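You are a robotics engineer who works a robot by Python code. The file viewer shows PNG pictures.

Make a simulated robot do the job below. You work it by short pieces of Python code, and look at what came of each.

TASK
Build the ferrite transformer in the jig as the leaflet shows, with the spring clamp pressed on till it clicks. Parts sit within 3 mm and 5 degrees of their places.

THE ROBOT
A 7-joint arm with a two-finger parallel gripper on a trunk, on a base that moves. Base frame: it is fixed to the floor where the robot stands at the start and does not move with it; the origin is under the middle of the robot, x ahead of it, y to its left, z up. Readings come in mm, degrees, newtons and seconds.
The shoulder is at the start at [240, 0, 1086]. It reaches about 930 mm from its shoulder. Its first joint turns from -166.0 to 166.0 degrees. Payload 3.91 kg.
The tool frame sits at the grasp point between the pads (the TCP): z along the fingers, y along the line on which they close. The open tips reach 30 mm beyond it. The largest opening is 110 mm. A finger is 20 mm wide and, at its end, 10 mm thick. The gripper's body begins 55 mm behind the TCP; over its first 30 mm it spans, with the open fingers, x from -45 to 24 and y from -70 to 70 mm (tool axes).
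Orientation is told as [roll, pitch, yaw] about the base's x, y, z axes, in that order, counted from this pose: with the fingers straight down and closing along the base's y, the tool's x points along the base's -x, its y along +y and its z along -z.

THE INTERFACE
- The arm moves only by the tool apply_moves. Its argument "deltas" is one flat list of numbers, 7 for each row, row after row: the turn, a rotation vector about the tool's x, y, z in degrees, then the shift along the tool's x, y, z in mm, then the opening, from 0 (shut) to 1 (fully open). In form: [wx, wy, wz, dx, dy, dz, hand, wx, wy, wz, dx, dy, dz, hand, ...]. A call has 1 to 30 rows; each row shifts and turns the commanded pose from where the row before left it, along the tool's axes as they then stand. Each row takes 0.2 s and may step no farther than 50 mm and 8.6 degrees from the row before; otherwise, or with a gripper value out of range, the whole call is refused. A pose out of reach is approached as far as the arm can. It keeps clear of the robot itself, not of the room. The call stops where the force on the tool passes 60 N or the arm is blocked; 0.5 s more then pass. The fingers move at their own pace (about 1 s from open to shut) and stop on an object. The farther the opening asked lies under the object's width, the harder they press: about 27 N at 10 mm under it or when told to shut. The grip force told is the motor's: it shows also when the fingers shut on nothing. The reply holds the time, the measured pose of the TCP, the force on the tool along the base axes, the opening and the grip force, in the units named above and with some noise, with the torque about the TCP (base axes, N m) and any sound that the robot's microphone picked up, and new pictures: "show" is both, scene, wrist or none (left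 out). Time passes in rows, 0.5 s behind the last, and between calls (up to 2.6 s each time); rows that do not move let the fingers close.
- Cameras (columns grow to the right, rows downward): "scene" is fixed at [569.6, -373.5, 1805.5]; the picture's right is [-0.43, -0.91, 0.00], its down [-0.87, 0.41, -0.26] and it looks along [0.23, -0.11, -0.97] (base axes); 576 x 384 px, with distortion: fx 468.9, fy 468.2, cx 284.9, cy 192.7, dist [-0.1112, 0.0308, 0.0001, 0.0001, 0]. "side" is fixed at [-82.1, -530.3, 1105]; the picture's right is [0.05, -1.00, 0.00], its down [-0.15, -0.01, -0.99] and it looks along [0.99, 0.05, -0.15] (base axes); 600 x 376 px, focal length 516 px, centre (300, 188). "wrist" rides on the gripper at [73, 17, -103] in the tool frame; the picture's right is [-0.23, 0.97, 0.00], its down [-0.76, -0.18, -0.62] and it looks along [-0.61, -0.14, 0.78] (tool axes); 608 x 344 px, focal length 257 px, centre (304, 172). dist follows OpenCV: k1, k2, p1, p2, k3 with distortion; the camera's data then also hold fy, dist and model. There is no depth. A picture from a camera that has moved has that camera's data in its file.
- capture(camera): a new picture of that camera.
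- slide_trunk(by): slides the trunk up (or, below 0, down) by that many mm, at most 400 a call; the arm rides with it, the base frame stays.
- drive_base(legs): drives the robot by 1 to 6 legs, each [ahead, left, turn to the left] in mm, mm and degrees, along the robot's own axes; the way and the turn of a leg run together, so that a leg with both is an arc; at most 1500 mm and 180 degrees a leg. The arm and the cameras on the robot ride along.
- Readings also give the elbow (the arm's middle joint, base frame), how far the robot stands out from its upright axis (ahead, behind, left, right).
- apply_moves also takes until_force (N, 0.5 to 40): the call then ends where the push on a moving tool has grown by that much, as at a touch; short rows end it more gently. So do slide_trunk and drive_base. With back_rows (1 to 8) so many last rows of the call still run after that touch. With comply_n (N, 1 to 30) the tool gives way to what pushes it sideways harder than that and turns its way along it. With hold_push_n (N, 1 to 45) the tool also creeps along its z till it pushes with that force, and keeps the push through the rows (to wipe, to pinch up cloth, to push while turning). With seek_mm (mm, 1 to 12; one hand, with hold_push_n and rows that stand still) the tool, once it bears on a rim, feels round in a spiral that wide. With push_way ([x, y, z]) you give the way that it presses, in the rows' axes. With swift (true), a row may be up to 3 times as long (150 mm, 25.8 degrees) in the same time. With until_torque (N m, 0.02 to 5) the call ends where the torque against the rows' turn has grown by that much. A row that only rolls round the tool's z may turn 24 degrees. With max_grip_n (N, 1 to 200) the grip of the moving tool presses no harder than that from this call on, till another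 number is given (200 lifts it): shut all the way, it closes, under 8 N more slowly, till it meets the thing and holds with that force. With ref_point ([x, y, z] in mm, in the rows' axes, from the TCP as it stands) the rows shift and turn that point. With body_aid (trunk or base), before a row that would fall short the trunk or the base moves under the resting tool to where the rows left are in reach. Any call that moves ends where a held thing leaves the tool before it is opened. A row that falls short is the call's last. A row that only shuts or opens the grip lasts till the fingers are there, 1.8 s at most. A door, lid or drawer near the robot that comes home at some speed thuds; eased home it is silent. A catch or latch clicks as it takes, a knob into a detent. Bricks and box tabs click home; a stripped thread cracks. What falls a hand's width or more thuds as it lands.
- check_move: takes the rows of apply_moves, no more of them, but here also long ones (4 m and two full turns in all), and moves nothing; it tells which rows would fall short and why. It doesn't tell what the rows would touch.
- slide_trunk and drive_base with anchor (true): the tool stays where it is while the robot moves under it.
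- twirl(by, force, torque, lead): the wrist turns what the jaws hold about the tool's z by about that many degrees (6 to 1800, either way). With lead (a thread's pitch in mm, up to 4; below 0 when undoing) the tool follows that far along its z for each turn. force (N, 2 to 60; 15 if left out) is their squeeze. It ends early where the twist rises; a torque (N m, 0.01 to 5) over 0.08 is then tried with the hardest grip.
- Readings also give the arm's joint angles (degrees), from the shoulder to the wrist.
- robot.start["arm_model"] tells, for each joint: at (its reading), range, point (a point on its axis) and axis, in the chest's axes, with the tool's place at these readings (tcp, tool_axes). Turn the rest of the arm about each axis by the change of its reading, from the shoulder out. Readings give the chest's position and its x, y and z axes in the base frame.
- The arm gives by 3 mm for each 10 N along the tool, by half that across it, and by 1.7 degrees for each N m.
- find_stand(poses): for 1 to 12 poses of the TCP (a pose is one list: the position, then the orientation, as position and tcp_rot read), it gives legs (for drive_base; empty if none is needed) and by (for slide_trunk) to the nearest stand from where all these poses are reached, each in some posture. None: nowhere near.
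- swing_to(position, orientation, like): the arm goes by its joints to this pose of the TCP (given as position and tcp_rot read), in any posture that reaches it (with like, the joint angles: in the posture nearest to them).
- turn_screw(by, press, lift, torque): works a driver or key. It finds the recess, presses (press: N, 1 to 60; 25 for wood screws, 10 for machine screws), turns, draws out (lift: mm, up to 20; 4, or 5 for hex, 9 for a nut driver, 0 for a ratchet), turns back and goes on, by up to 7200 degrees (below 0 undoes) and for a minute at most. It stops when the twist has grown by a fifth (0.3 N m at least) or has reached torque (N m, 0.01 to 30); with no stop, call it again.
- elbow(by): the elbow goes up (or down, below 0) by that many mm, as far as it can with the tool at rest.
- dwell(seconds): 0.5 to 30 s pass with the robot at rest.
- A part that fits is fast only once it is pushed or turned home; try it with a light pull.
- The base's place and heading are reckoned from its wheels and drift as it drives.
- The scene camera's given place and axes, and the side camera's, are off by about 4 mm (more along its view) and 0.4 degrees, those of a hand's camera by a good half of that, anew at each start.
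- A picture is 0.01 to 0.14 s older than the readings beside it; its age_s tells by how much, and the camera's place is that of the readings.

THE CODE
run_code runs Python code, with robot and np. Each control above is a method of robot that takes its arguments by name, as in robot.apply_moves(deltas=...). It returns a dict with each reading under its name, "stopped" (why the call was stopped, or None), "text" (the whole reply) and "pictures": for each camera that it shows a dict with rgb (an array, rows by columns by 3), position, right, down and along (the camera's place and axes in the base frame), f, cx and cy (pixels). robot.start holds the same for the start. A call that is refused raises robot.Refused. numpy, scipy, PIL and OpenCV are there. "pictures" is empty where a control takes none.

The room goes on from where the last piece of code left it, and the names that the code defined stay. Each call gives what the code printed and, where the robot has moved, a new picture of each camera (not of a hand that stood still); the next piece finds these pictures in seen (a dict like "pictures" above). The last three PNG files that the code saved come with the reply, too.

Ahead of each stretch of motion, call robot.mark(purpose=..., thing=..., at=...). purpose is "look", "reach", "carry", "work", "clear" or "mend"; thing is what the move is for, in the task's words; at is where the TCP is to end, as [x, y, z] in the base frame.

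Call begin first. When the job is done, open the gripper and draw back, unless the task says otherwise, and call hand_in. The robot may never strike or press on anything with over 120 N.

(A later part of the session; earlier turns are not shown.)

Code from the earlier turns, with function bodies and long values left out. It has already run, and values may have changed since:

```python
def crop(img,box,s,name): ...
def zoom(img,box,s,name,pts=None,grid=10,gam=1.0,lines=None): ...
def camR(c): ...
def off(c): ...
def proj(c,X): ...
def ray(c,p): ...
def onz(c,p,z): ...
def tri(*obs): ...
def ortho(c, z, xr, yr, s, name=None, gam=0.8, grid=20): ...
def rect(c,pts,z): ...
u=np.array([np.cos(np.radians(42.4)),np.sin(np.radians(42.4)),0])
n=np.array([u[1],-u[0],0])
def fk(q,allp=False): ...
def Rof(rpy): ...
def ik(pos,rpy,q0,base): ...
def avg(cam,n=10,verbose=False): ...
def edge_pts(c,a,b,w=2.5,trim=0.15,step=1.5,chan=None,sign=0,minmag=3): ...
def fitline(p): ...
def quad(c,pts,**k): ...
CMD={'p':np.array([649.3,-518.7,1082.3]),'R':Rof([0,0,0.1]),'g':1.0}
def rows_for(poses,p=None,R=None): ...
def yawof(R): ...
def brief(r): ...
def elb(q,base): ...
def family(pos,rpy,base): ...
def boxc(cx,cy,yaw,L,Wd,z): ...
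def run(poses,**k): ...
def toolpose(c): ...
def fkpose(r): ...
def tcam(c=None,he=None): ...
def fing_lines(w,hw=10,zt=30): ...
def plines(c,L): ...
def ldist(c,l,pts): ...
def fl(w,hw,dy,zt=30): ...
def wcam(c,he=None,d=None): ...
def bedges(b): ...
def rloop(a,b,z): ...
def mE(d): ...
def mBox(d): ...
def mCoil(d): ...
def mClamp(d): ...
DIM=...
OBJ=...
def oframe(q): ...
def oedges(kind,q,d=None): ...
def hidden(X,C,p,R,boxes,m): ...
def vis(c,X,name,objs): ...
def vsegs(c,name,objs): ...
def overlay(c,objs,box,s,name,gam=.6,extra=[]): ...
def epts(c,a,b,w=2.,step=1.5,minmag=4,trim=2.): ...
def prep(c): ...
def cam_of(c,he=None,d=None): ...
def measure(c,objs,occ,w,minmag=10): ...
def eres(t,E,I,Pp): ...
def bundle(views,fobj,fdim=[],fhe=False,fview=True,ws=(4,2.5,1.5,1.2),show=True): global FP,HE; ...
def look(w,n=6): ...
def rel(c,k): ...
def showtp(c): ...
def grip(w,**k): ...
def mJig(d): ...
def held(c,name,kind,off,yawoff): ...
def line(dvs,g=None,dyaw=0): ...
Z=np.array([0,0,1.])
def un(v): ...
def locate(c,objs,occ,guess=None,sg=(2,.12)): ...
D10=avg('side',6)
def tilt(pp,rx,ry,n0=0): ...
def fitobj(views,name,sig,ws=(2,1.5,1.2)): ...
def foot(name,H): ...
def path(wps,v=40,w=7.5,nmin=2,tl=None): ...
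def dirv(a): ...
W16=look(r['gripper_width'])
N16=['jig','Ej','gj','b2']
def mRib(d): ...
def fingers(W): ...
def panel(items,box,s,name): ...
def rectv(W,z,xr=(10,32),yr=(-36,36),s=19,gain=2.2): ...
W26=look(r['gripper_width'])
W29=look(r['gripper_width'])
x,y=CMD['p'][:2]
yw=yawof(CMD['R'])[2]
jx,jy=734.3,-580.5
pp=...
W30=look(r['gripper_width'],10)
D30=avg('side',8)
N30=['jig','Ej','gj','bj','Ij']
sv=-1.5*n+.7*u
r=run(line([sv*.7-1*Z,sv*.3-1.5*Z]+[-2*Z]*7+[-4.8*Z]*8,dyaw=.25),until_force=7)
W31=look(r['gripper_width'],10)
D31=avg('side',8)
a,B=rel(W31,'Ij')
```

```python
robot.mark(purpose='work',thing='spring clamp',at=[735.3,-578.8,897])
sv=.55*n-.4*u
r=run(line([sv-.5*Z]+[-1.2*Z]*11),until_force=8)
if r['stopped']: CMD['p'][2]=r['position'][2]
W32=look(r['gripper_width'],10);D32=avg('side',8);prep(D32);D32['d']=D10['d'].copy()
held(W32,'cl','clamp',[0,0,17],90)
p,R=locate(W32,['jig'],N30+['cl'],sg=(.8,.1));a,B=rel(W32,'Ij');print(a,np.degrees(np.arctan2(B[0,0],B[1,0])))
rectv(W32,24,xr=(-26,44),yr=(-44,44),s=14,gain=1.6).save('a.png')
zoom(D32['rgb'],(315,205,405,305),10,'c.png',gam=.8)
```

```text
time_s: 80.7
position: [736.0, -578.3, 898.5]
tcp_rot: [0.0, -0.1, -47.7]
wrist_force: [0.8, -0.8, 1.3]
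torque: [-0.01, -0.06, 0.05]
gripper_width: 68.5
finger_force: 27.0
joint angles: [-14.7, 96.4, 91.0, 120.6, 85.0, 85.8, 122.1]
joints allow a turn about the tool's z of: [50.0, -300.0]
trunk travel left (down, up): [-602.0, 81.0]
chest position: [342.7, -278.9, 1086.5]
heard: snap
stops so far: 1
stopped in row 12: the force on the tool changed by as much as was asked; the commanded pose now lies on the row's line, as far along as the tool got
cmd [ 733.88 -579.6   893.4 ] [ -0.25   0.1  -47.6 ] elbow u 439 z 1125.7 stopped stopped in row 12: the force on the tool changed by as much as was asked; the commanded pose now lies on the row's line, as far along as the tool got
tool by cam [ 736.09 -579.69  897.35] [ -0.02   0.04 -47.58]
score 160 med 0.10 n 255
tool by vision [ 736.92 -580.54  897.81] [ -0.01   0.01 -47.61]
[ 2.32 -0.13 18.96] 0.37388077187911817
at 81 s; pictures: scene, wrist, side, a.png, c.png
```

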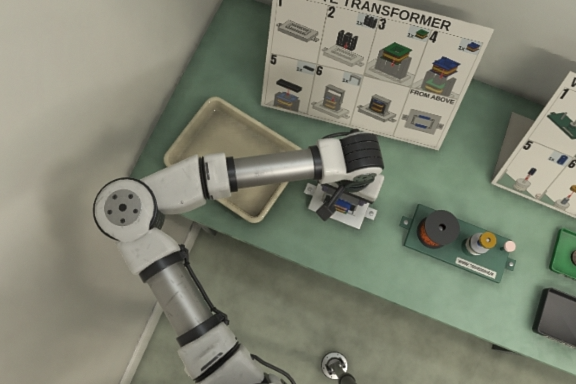

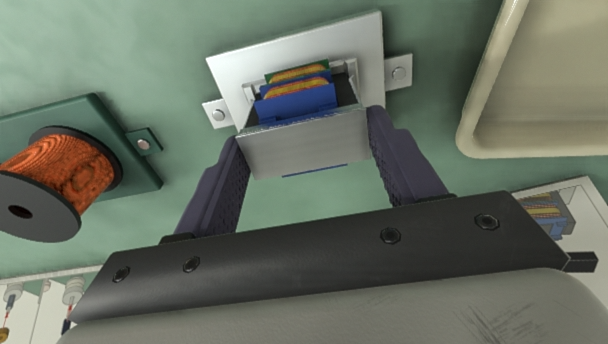

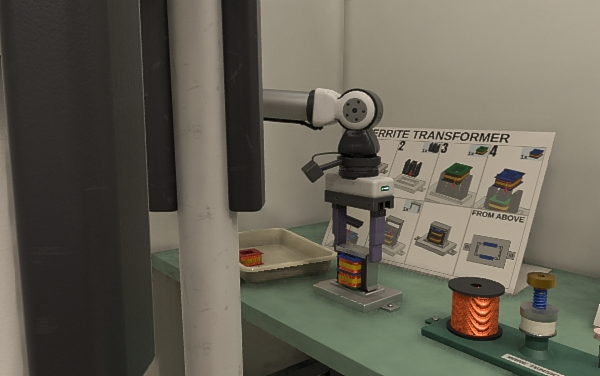

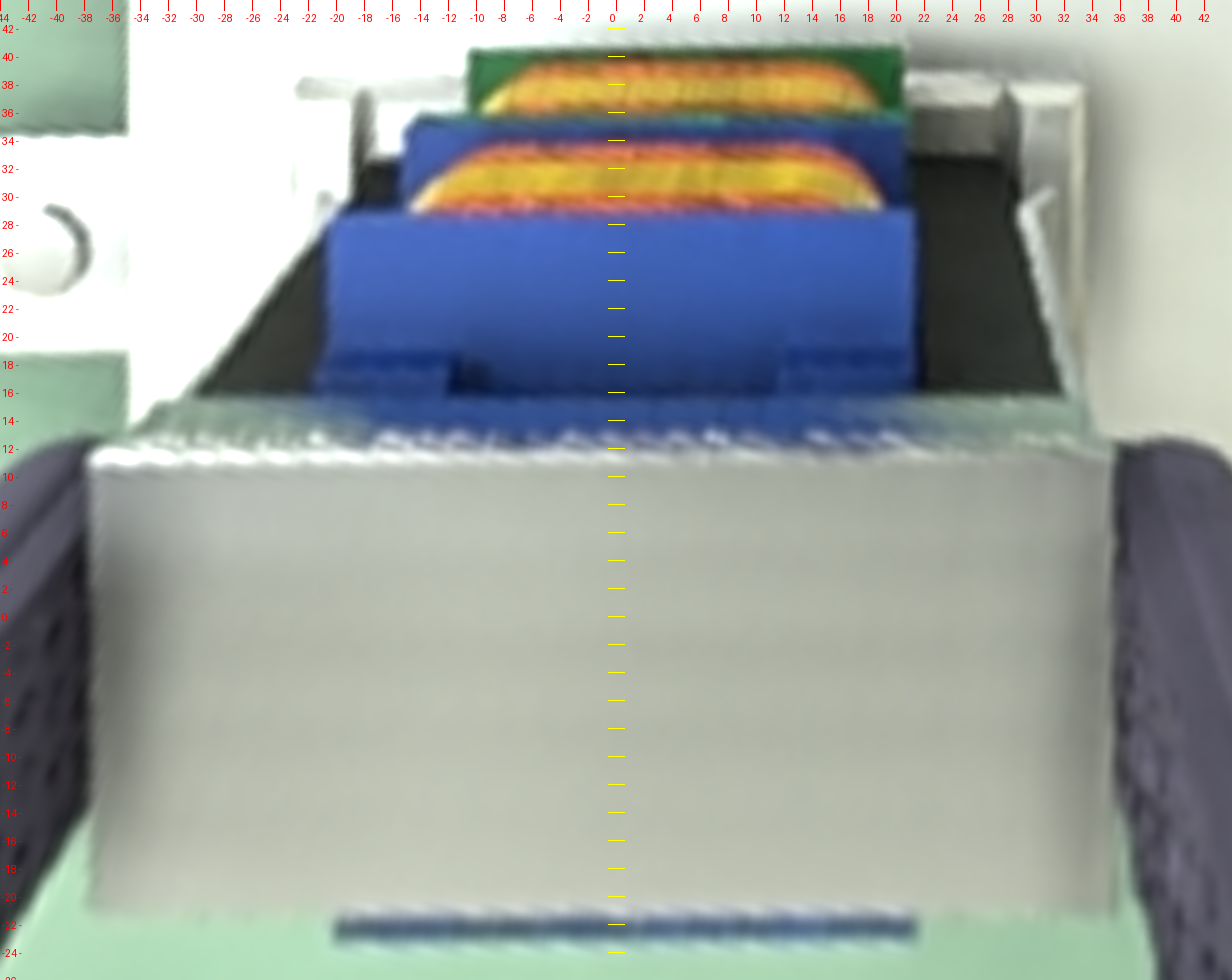

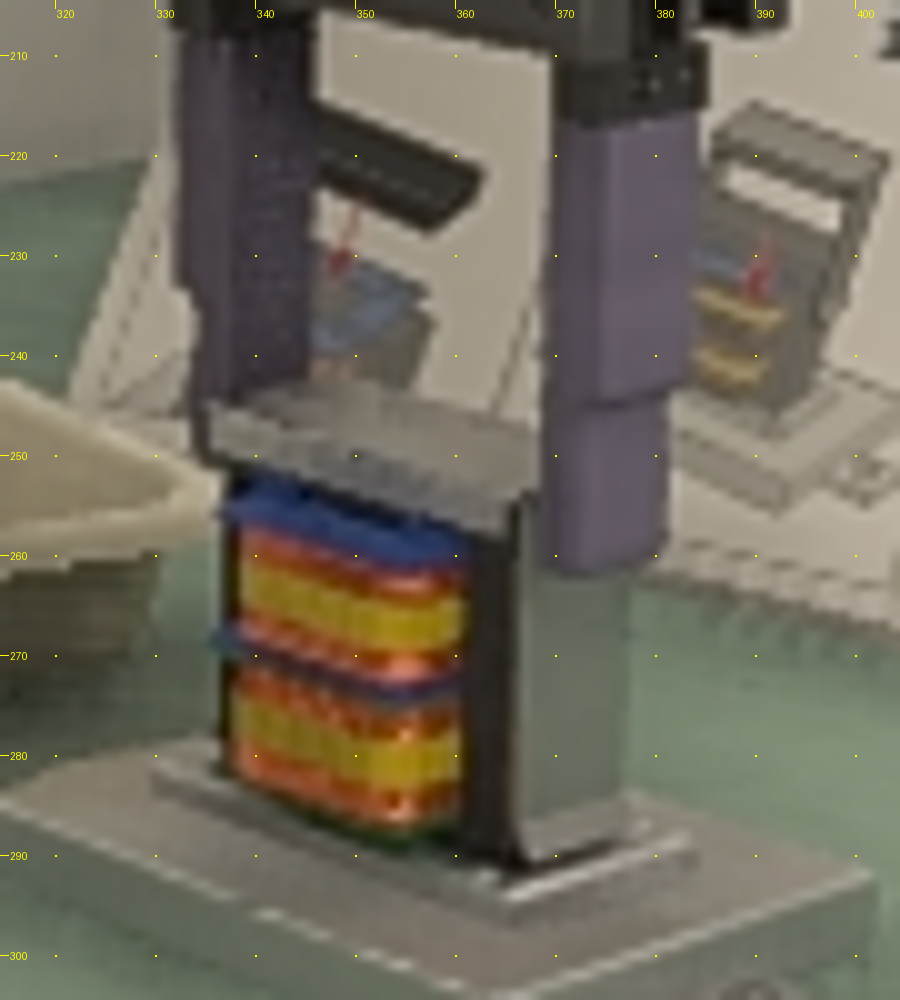

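```python
CMD['p'][2]=897.8
robot.mark(purpose='work',thing='spring clamp (light pull to check)',at=[735.6,-579,900])
r=run(line([1.3*Z,1.3*Z,0*Z,0*Z,0*Z]))
W33=look(r['gripper_width'],8);D33=avg('side',8);prep(D33);D33['d']=D10['d'].copy()
rectv(W33,24,xr=(-26,44),yr=(-44,44),s=14,gain=1.6).save('a.png')
panel([(D32,[],[]),(D33,[],[])],(330,235,384,300),13,'c.png')
```

```text
time_s: 81.7
position: [735.7, -578.0, 898.6]
tcp_rot: [0.0, -0.3, -47.7]
wrist_force: [2.3, -0.6, -5.4]
mean force: [1.69, -1.36, -5.12]
torque: [-0.07, -0.12, 0.03]
gripper_width: 68.5
finger_force: 27.4
joint angles: [-14.8, 96.5, 91.0, 120.9, 85.2, 85.6, 121.9]
joints allow a turn about the tool's z of: [50.0, -300.0]
trunk travel left (down, up): [-602.0, 81.0]
chest position: [343.1, -279.1, 1086.5]
stops so far: 1
cmd [ 733.88 -579.6   900.4 ] [ -0.25   0.1  -47.6 ] elbow u 442 z 1125.4 stopped None
tool by cam [ 735.79 -577.77  899.3 ] [ -0.02  -0.16 -47.63]
at 82 s; pictures: scene, wrist, side, a.png, c.png
```

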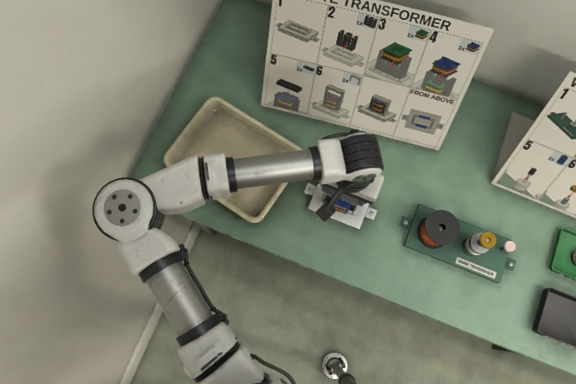

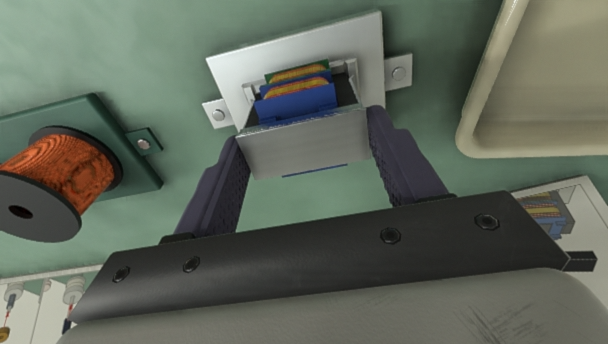

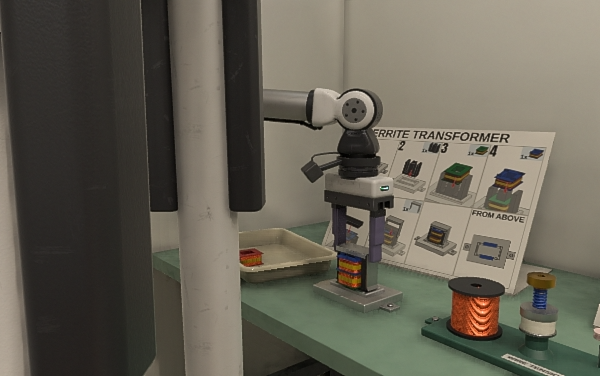

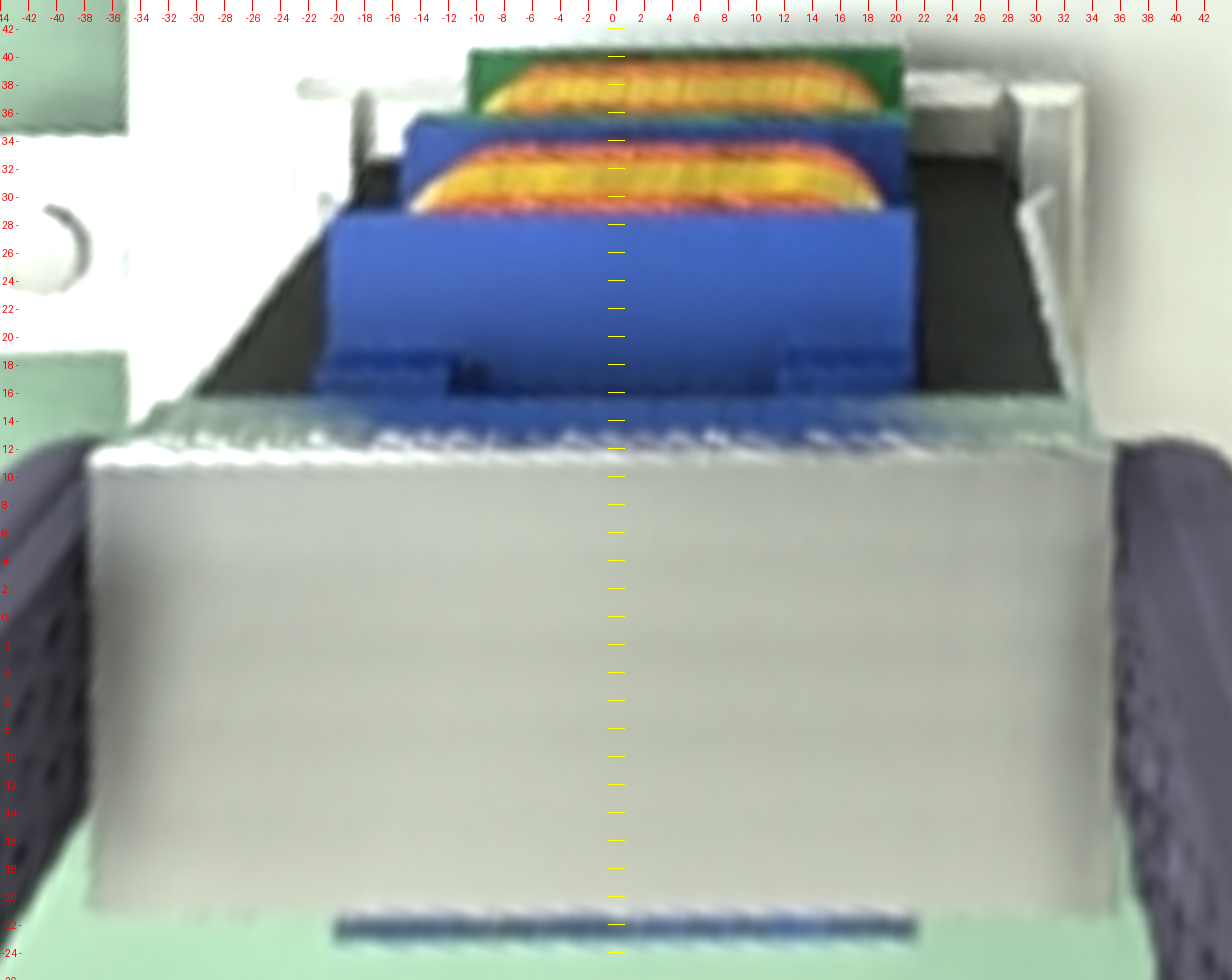

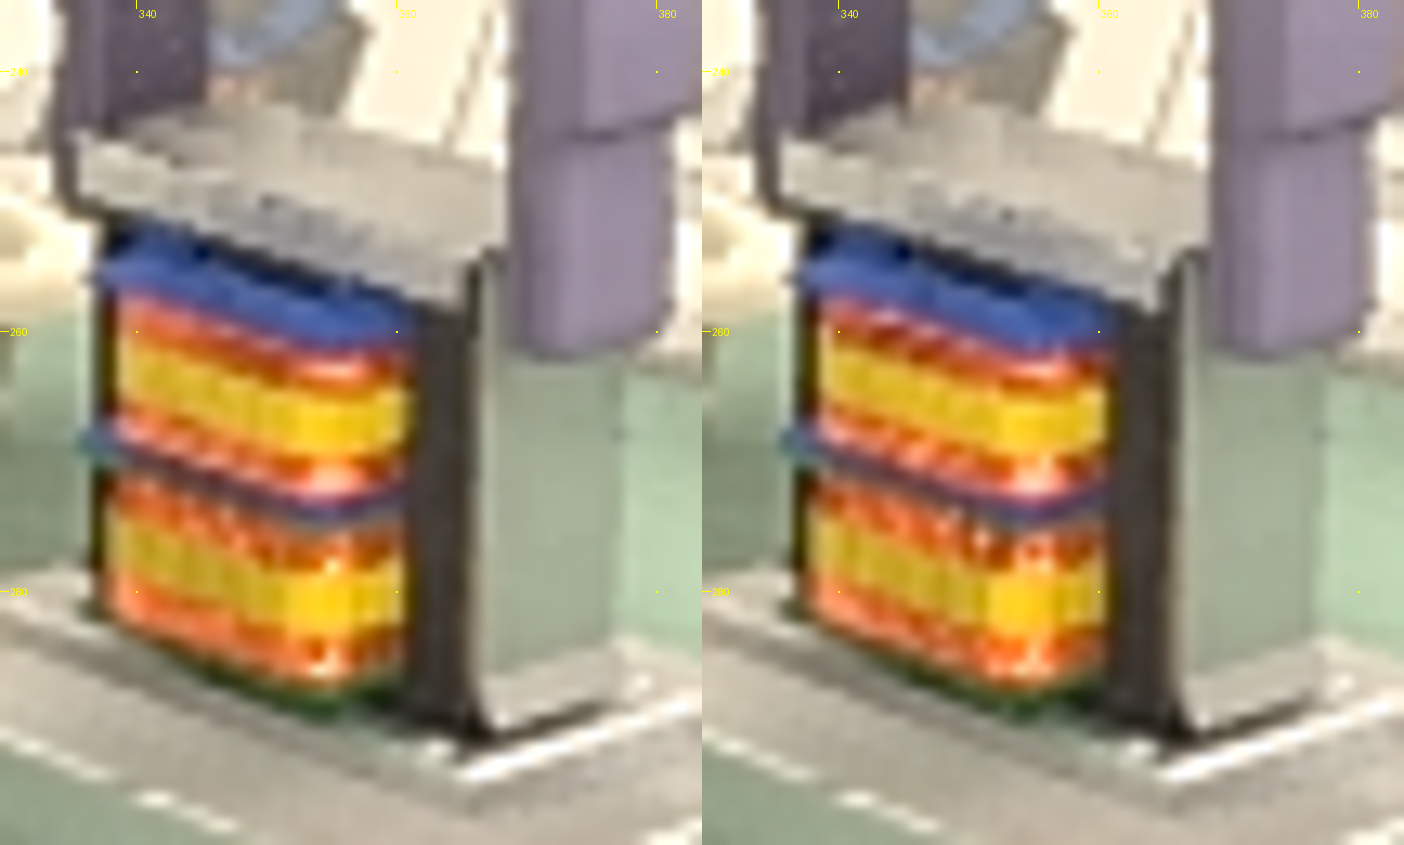

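```python
robot.mark(purpose='clear',thing='ferrite transformer',at=[715,-557,1010])
pp=line([-2.2*Z]);pp+=[(pp[0][0],pp[0][1],1.0)]
r=run(pp)
x,y=CMD['p'][:2]
pp=path([(x,y,912,-47.6,110),(x,y,935,-47.6,110),(x-20,y+22,1010,-47.6,110)],v=25)
print(robot.check_move(deltas=rows_for(pp))['text']);r=run(pp)
W34=look(r['gripper_width'],8);D34=avg('side',8);S34=avg('scene',8)
zoom(W34['rgb'],(220,10,400,150),7,'a.png',gam=.8,grid=0)
zoom(D34['rgb'],(230,195,470,325),5.5,'b.png',gam=.8,grid=0)
zoom(S34['rgb'],(150,80,450,250),4.5,'c.png',gam=.8,grid=0)
```

```text
time_s: 82.8
position: [735.6, -578.3, 898.9]
tcp_rot: [0.0, -0.1, -47.4]
wrist_force: [-0.4, -0.4, 0.2]
torque: [0.03, 0.02, 0.0]
gripper_width: 110.0
finger_force: 0.1
joint angles: [-14.7, 96.5, 91.0, 120.7, 85.0, 85.7, 121.7]
joints allow a turn about the tool's z of: [50.0, -300.0]
trunk travel left (down, up): [-602.0, 81.0]
chest position: [342.7, -278.9, 1086.6]
stops so far: 1
cmd [ 733.88 -579.6   898.2 ] [ -0.25   0.1  -47.6 ] elbow u 438 z 1130.1 stopped None
every row is in reach
time_s: 84.6
position: [714.6, -555.7, 1010.9]
tcp_rot: [0.0, -0.2, -47.4]
wrist_force: [-0.4, -0.5, 0.5]
torque: [0.0, -0.01, 0.01]
gripper_width: 110.0
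finger_force: 0.0
joint angles: [-18.6, 104.0, 76.4, 122.8, 71.1, 93.4, 121.0]
joints allow a turn about the tool's z of: [50.0, -300.0]
trunk travel left (down, up): [-602.0, 81.0]
chest position: [342.7, -279.0, 1086.6]
stops so far: 1
cmd [ 713.88 -557.6  1010.  ] [ -0.25   0.1  -47.6 ] elbow u 443 z 1184.1 stopped None
tool by cam [ 715.22 -555.21 1011.13] [  0.05  -0.19 -47.27]
at 85 s; pictures: scene, wrist, side, a.png, b.png, c.png
```

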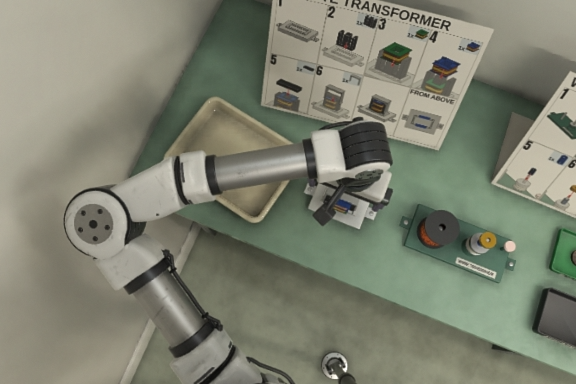

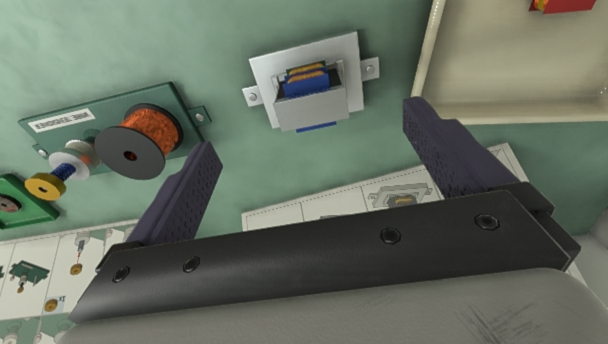

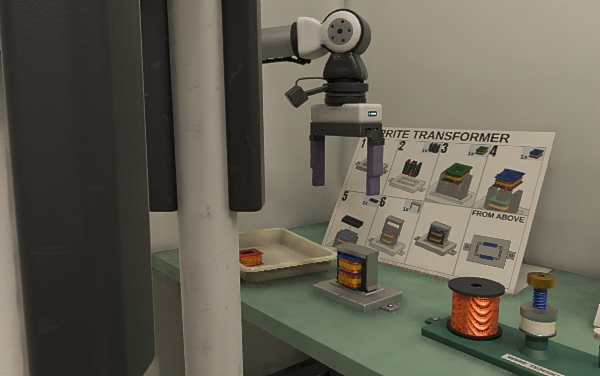

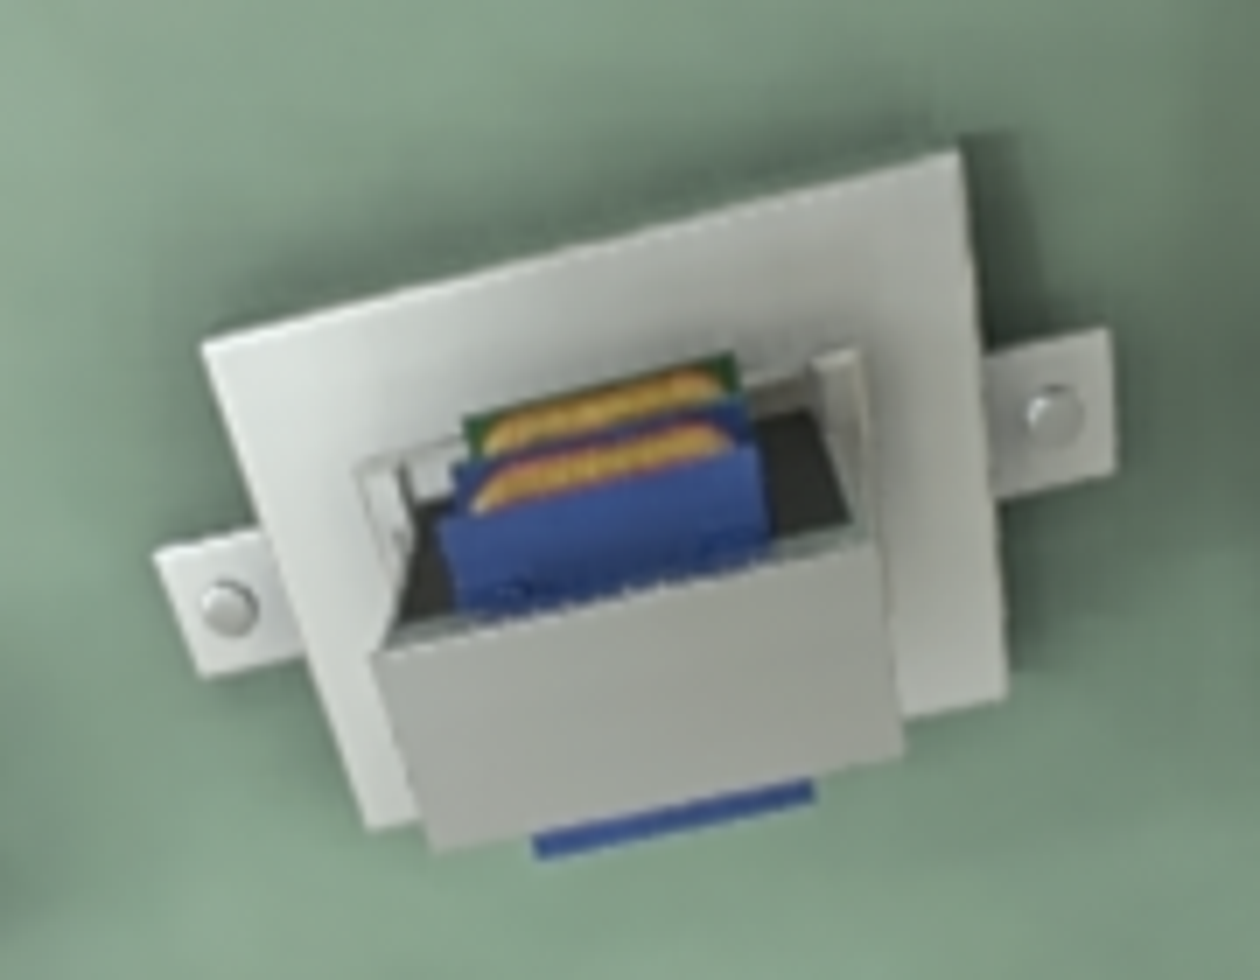

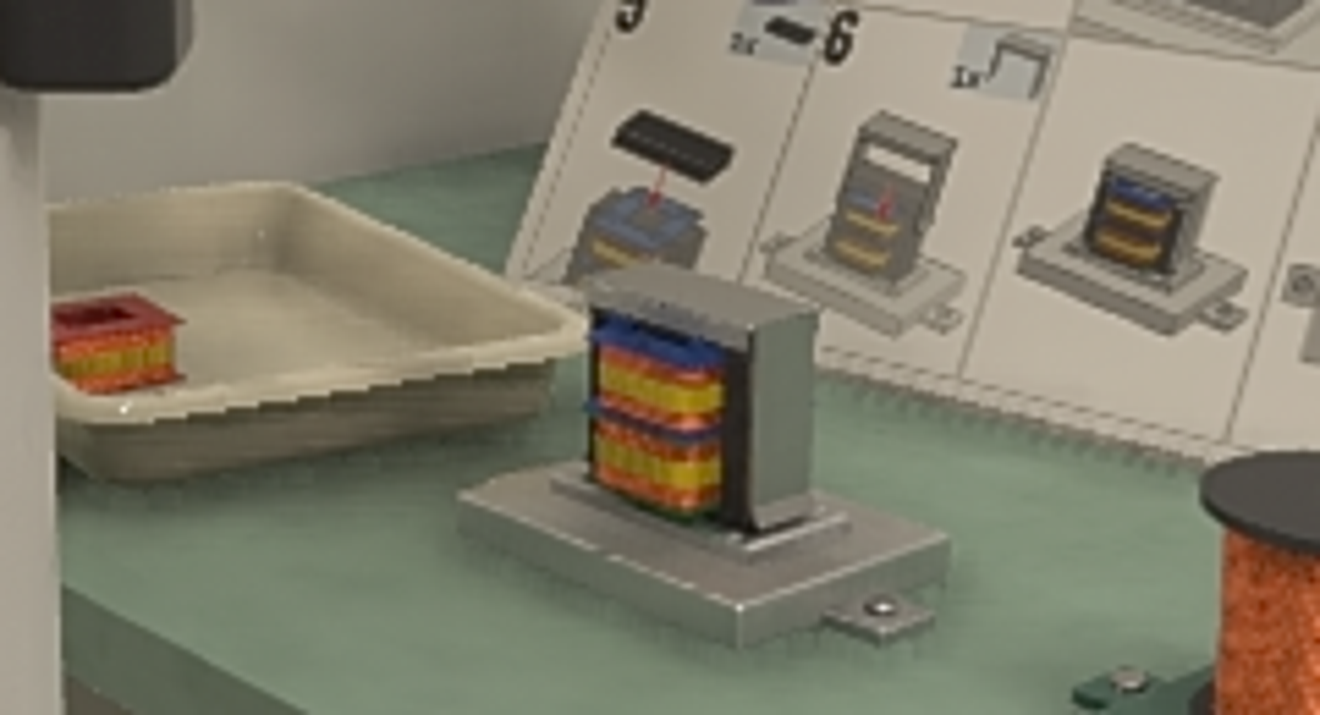

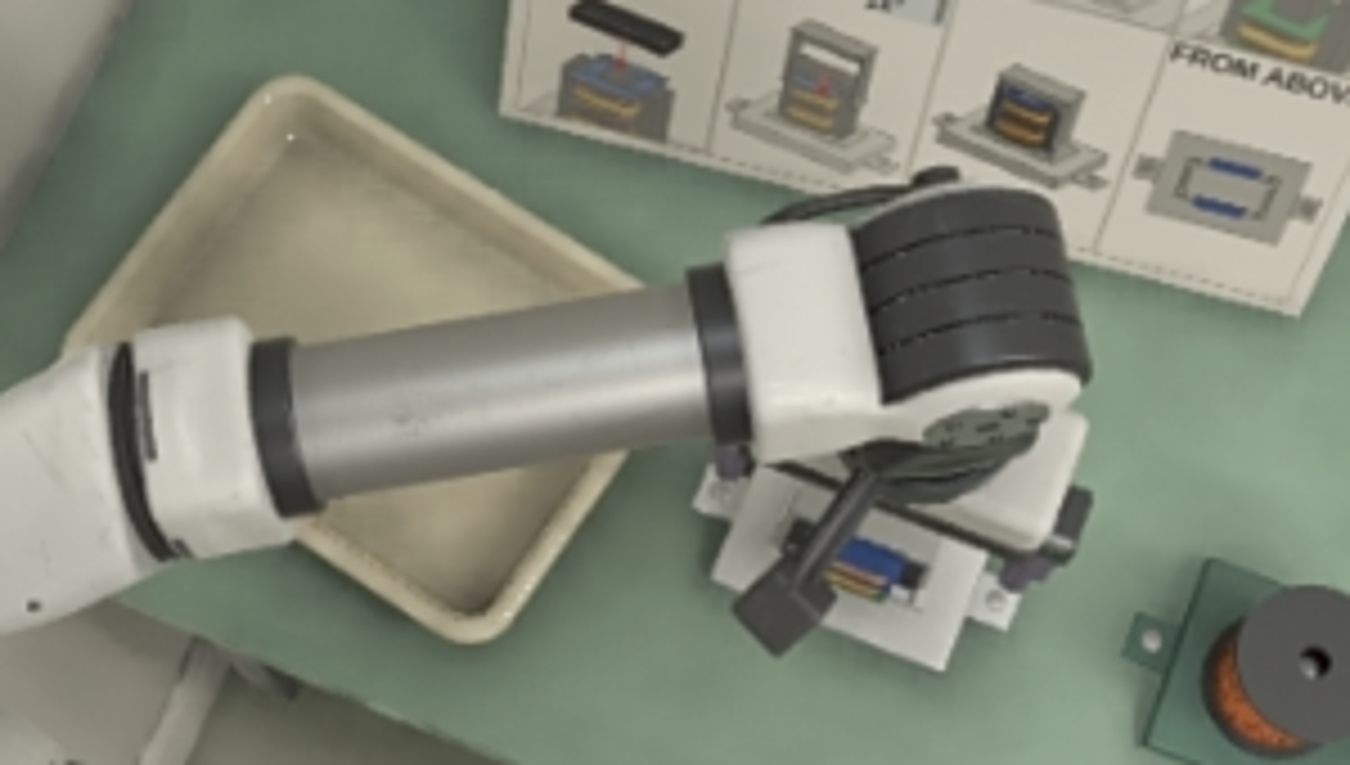

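```python
OBJ['cj']=('clamp',np.array([735.3,-578.9,881.2,42.4]))
NF=['jig','Ej','gj','bj','Ij','cj']
locate(W34,['jig'],NF,sg=(.8,.1))
for k in ('Ej','bj','cj'): fitobj([(W34,NF)],k,[2,2,.5,2])
fitobj([(W16,N16)],'gj',[2,2,.5,2])
for k in NF[1:]: print(k,un(OBJ[k][1][:3]-OBJ['jig'][1][:3]),round(OBJ[k][1][3]-OBJ['jig'][1][3],2))
```

```text
score 164 med 0.20 n 258
tool by vision [ 714.11 -555.42 1010.24] [  0.01  -0.16 -47.31]
Ej [ 735.6  -579.09  867.34   42.44]
bj [ 735.46 -579.57  867.35   42.74]
cj [ 735.65 -578.97  881.37   42.32]
Traceback (most recent call last):
  File "code58", line 6, in <module>
    fitobj([(W16,N16)],'gj',[2,2,.5,2])
    ~~~~~~^^^^^^^^^^^^^^^^^^^^^^^^^^^^^
  File "code30", line 9, in fitobj
    OBJ[name]=(kind,least_squares(f,OBJ[name][1]).x)
                    ~~~~~~~~~~~~~^^^^^^^^^^^^^^^^
  File "code30", line 7, in f
    E=oedges(kind,q);e=np.concatenate([eres(t,E,*m) for t,m in Ms if m is not None])
                       ~~~~~~~~~~~~~~^^^^^^^^^^^^^^^^^^^^^^^^^^^^^^^^^^^^^^^^^^^^^^^
ValueError: need at least one array to concatenate
at 85 s; pictures: none, as the robot has not moved
```

Request:
hand_in()

```text
Handed in.
```

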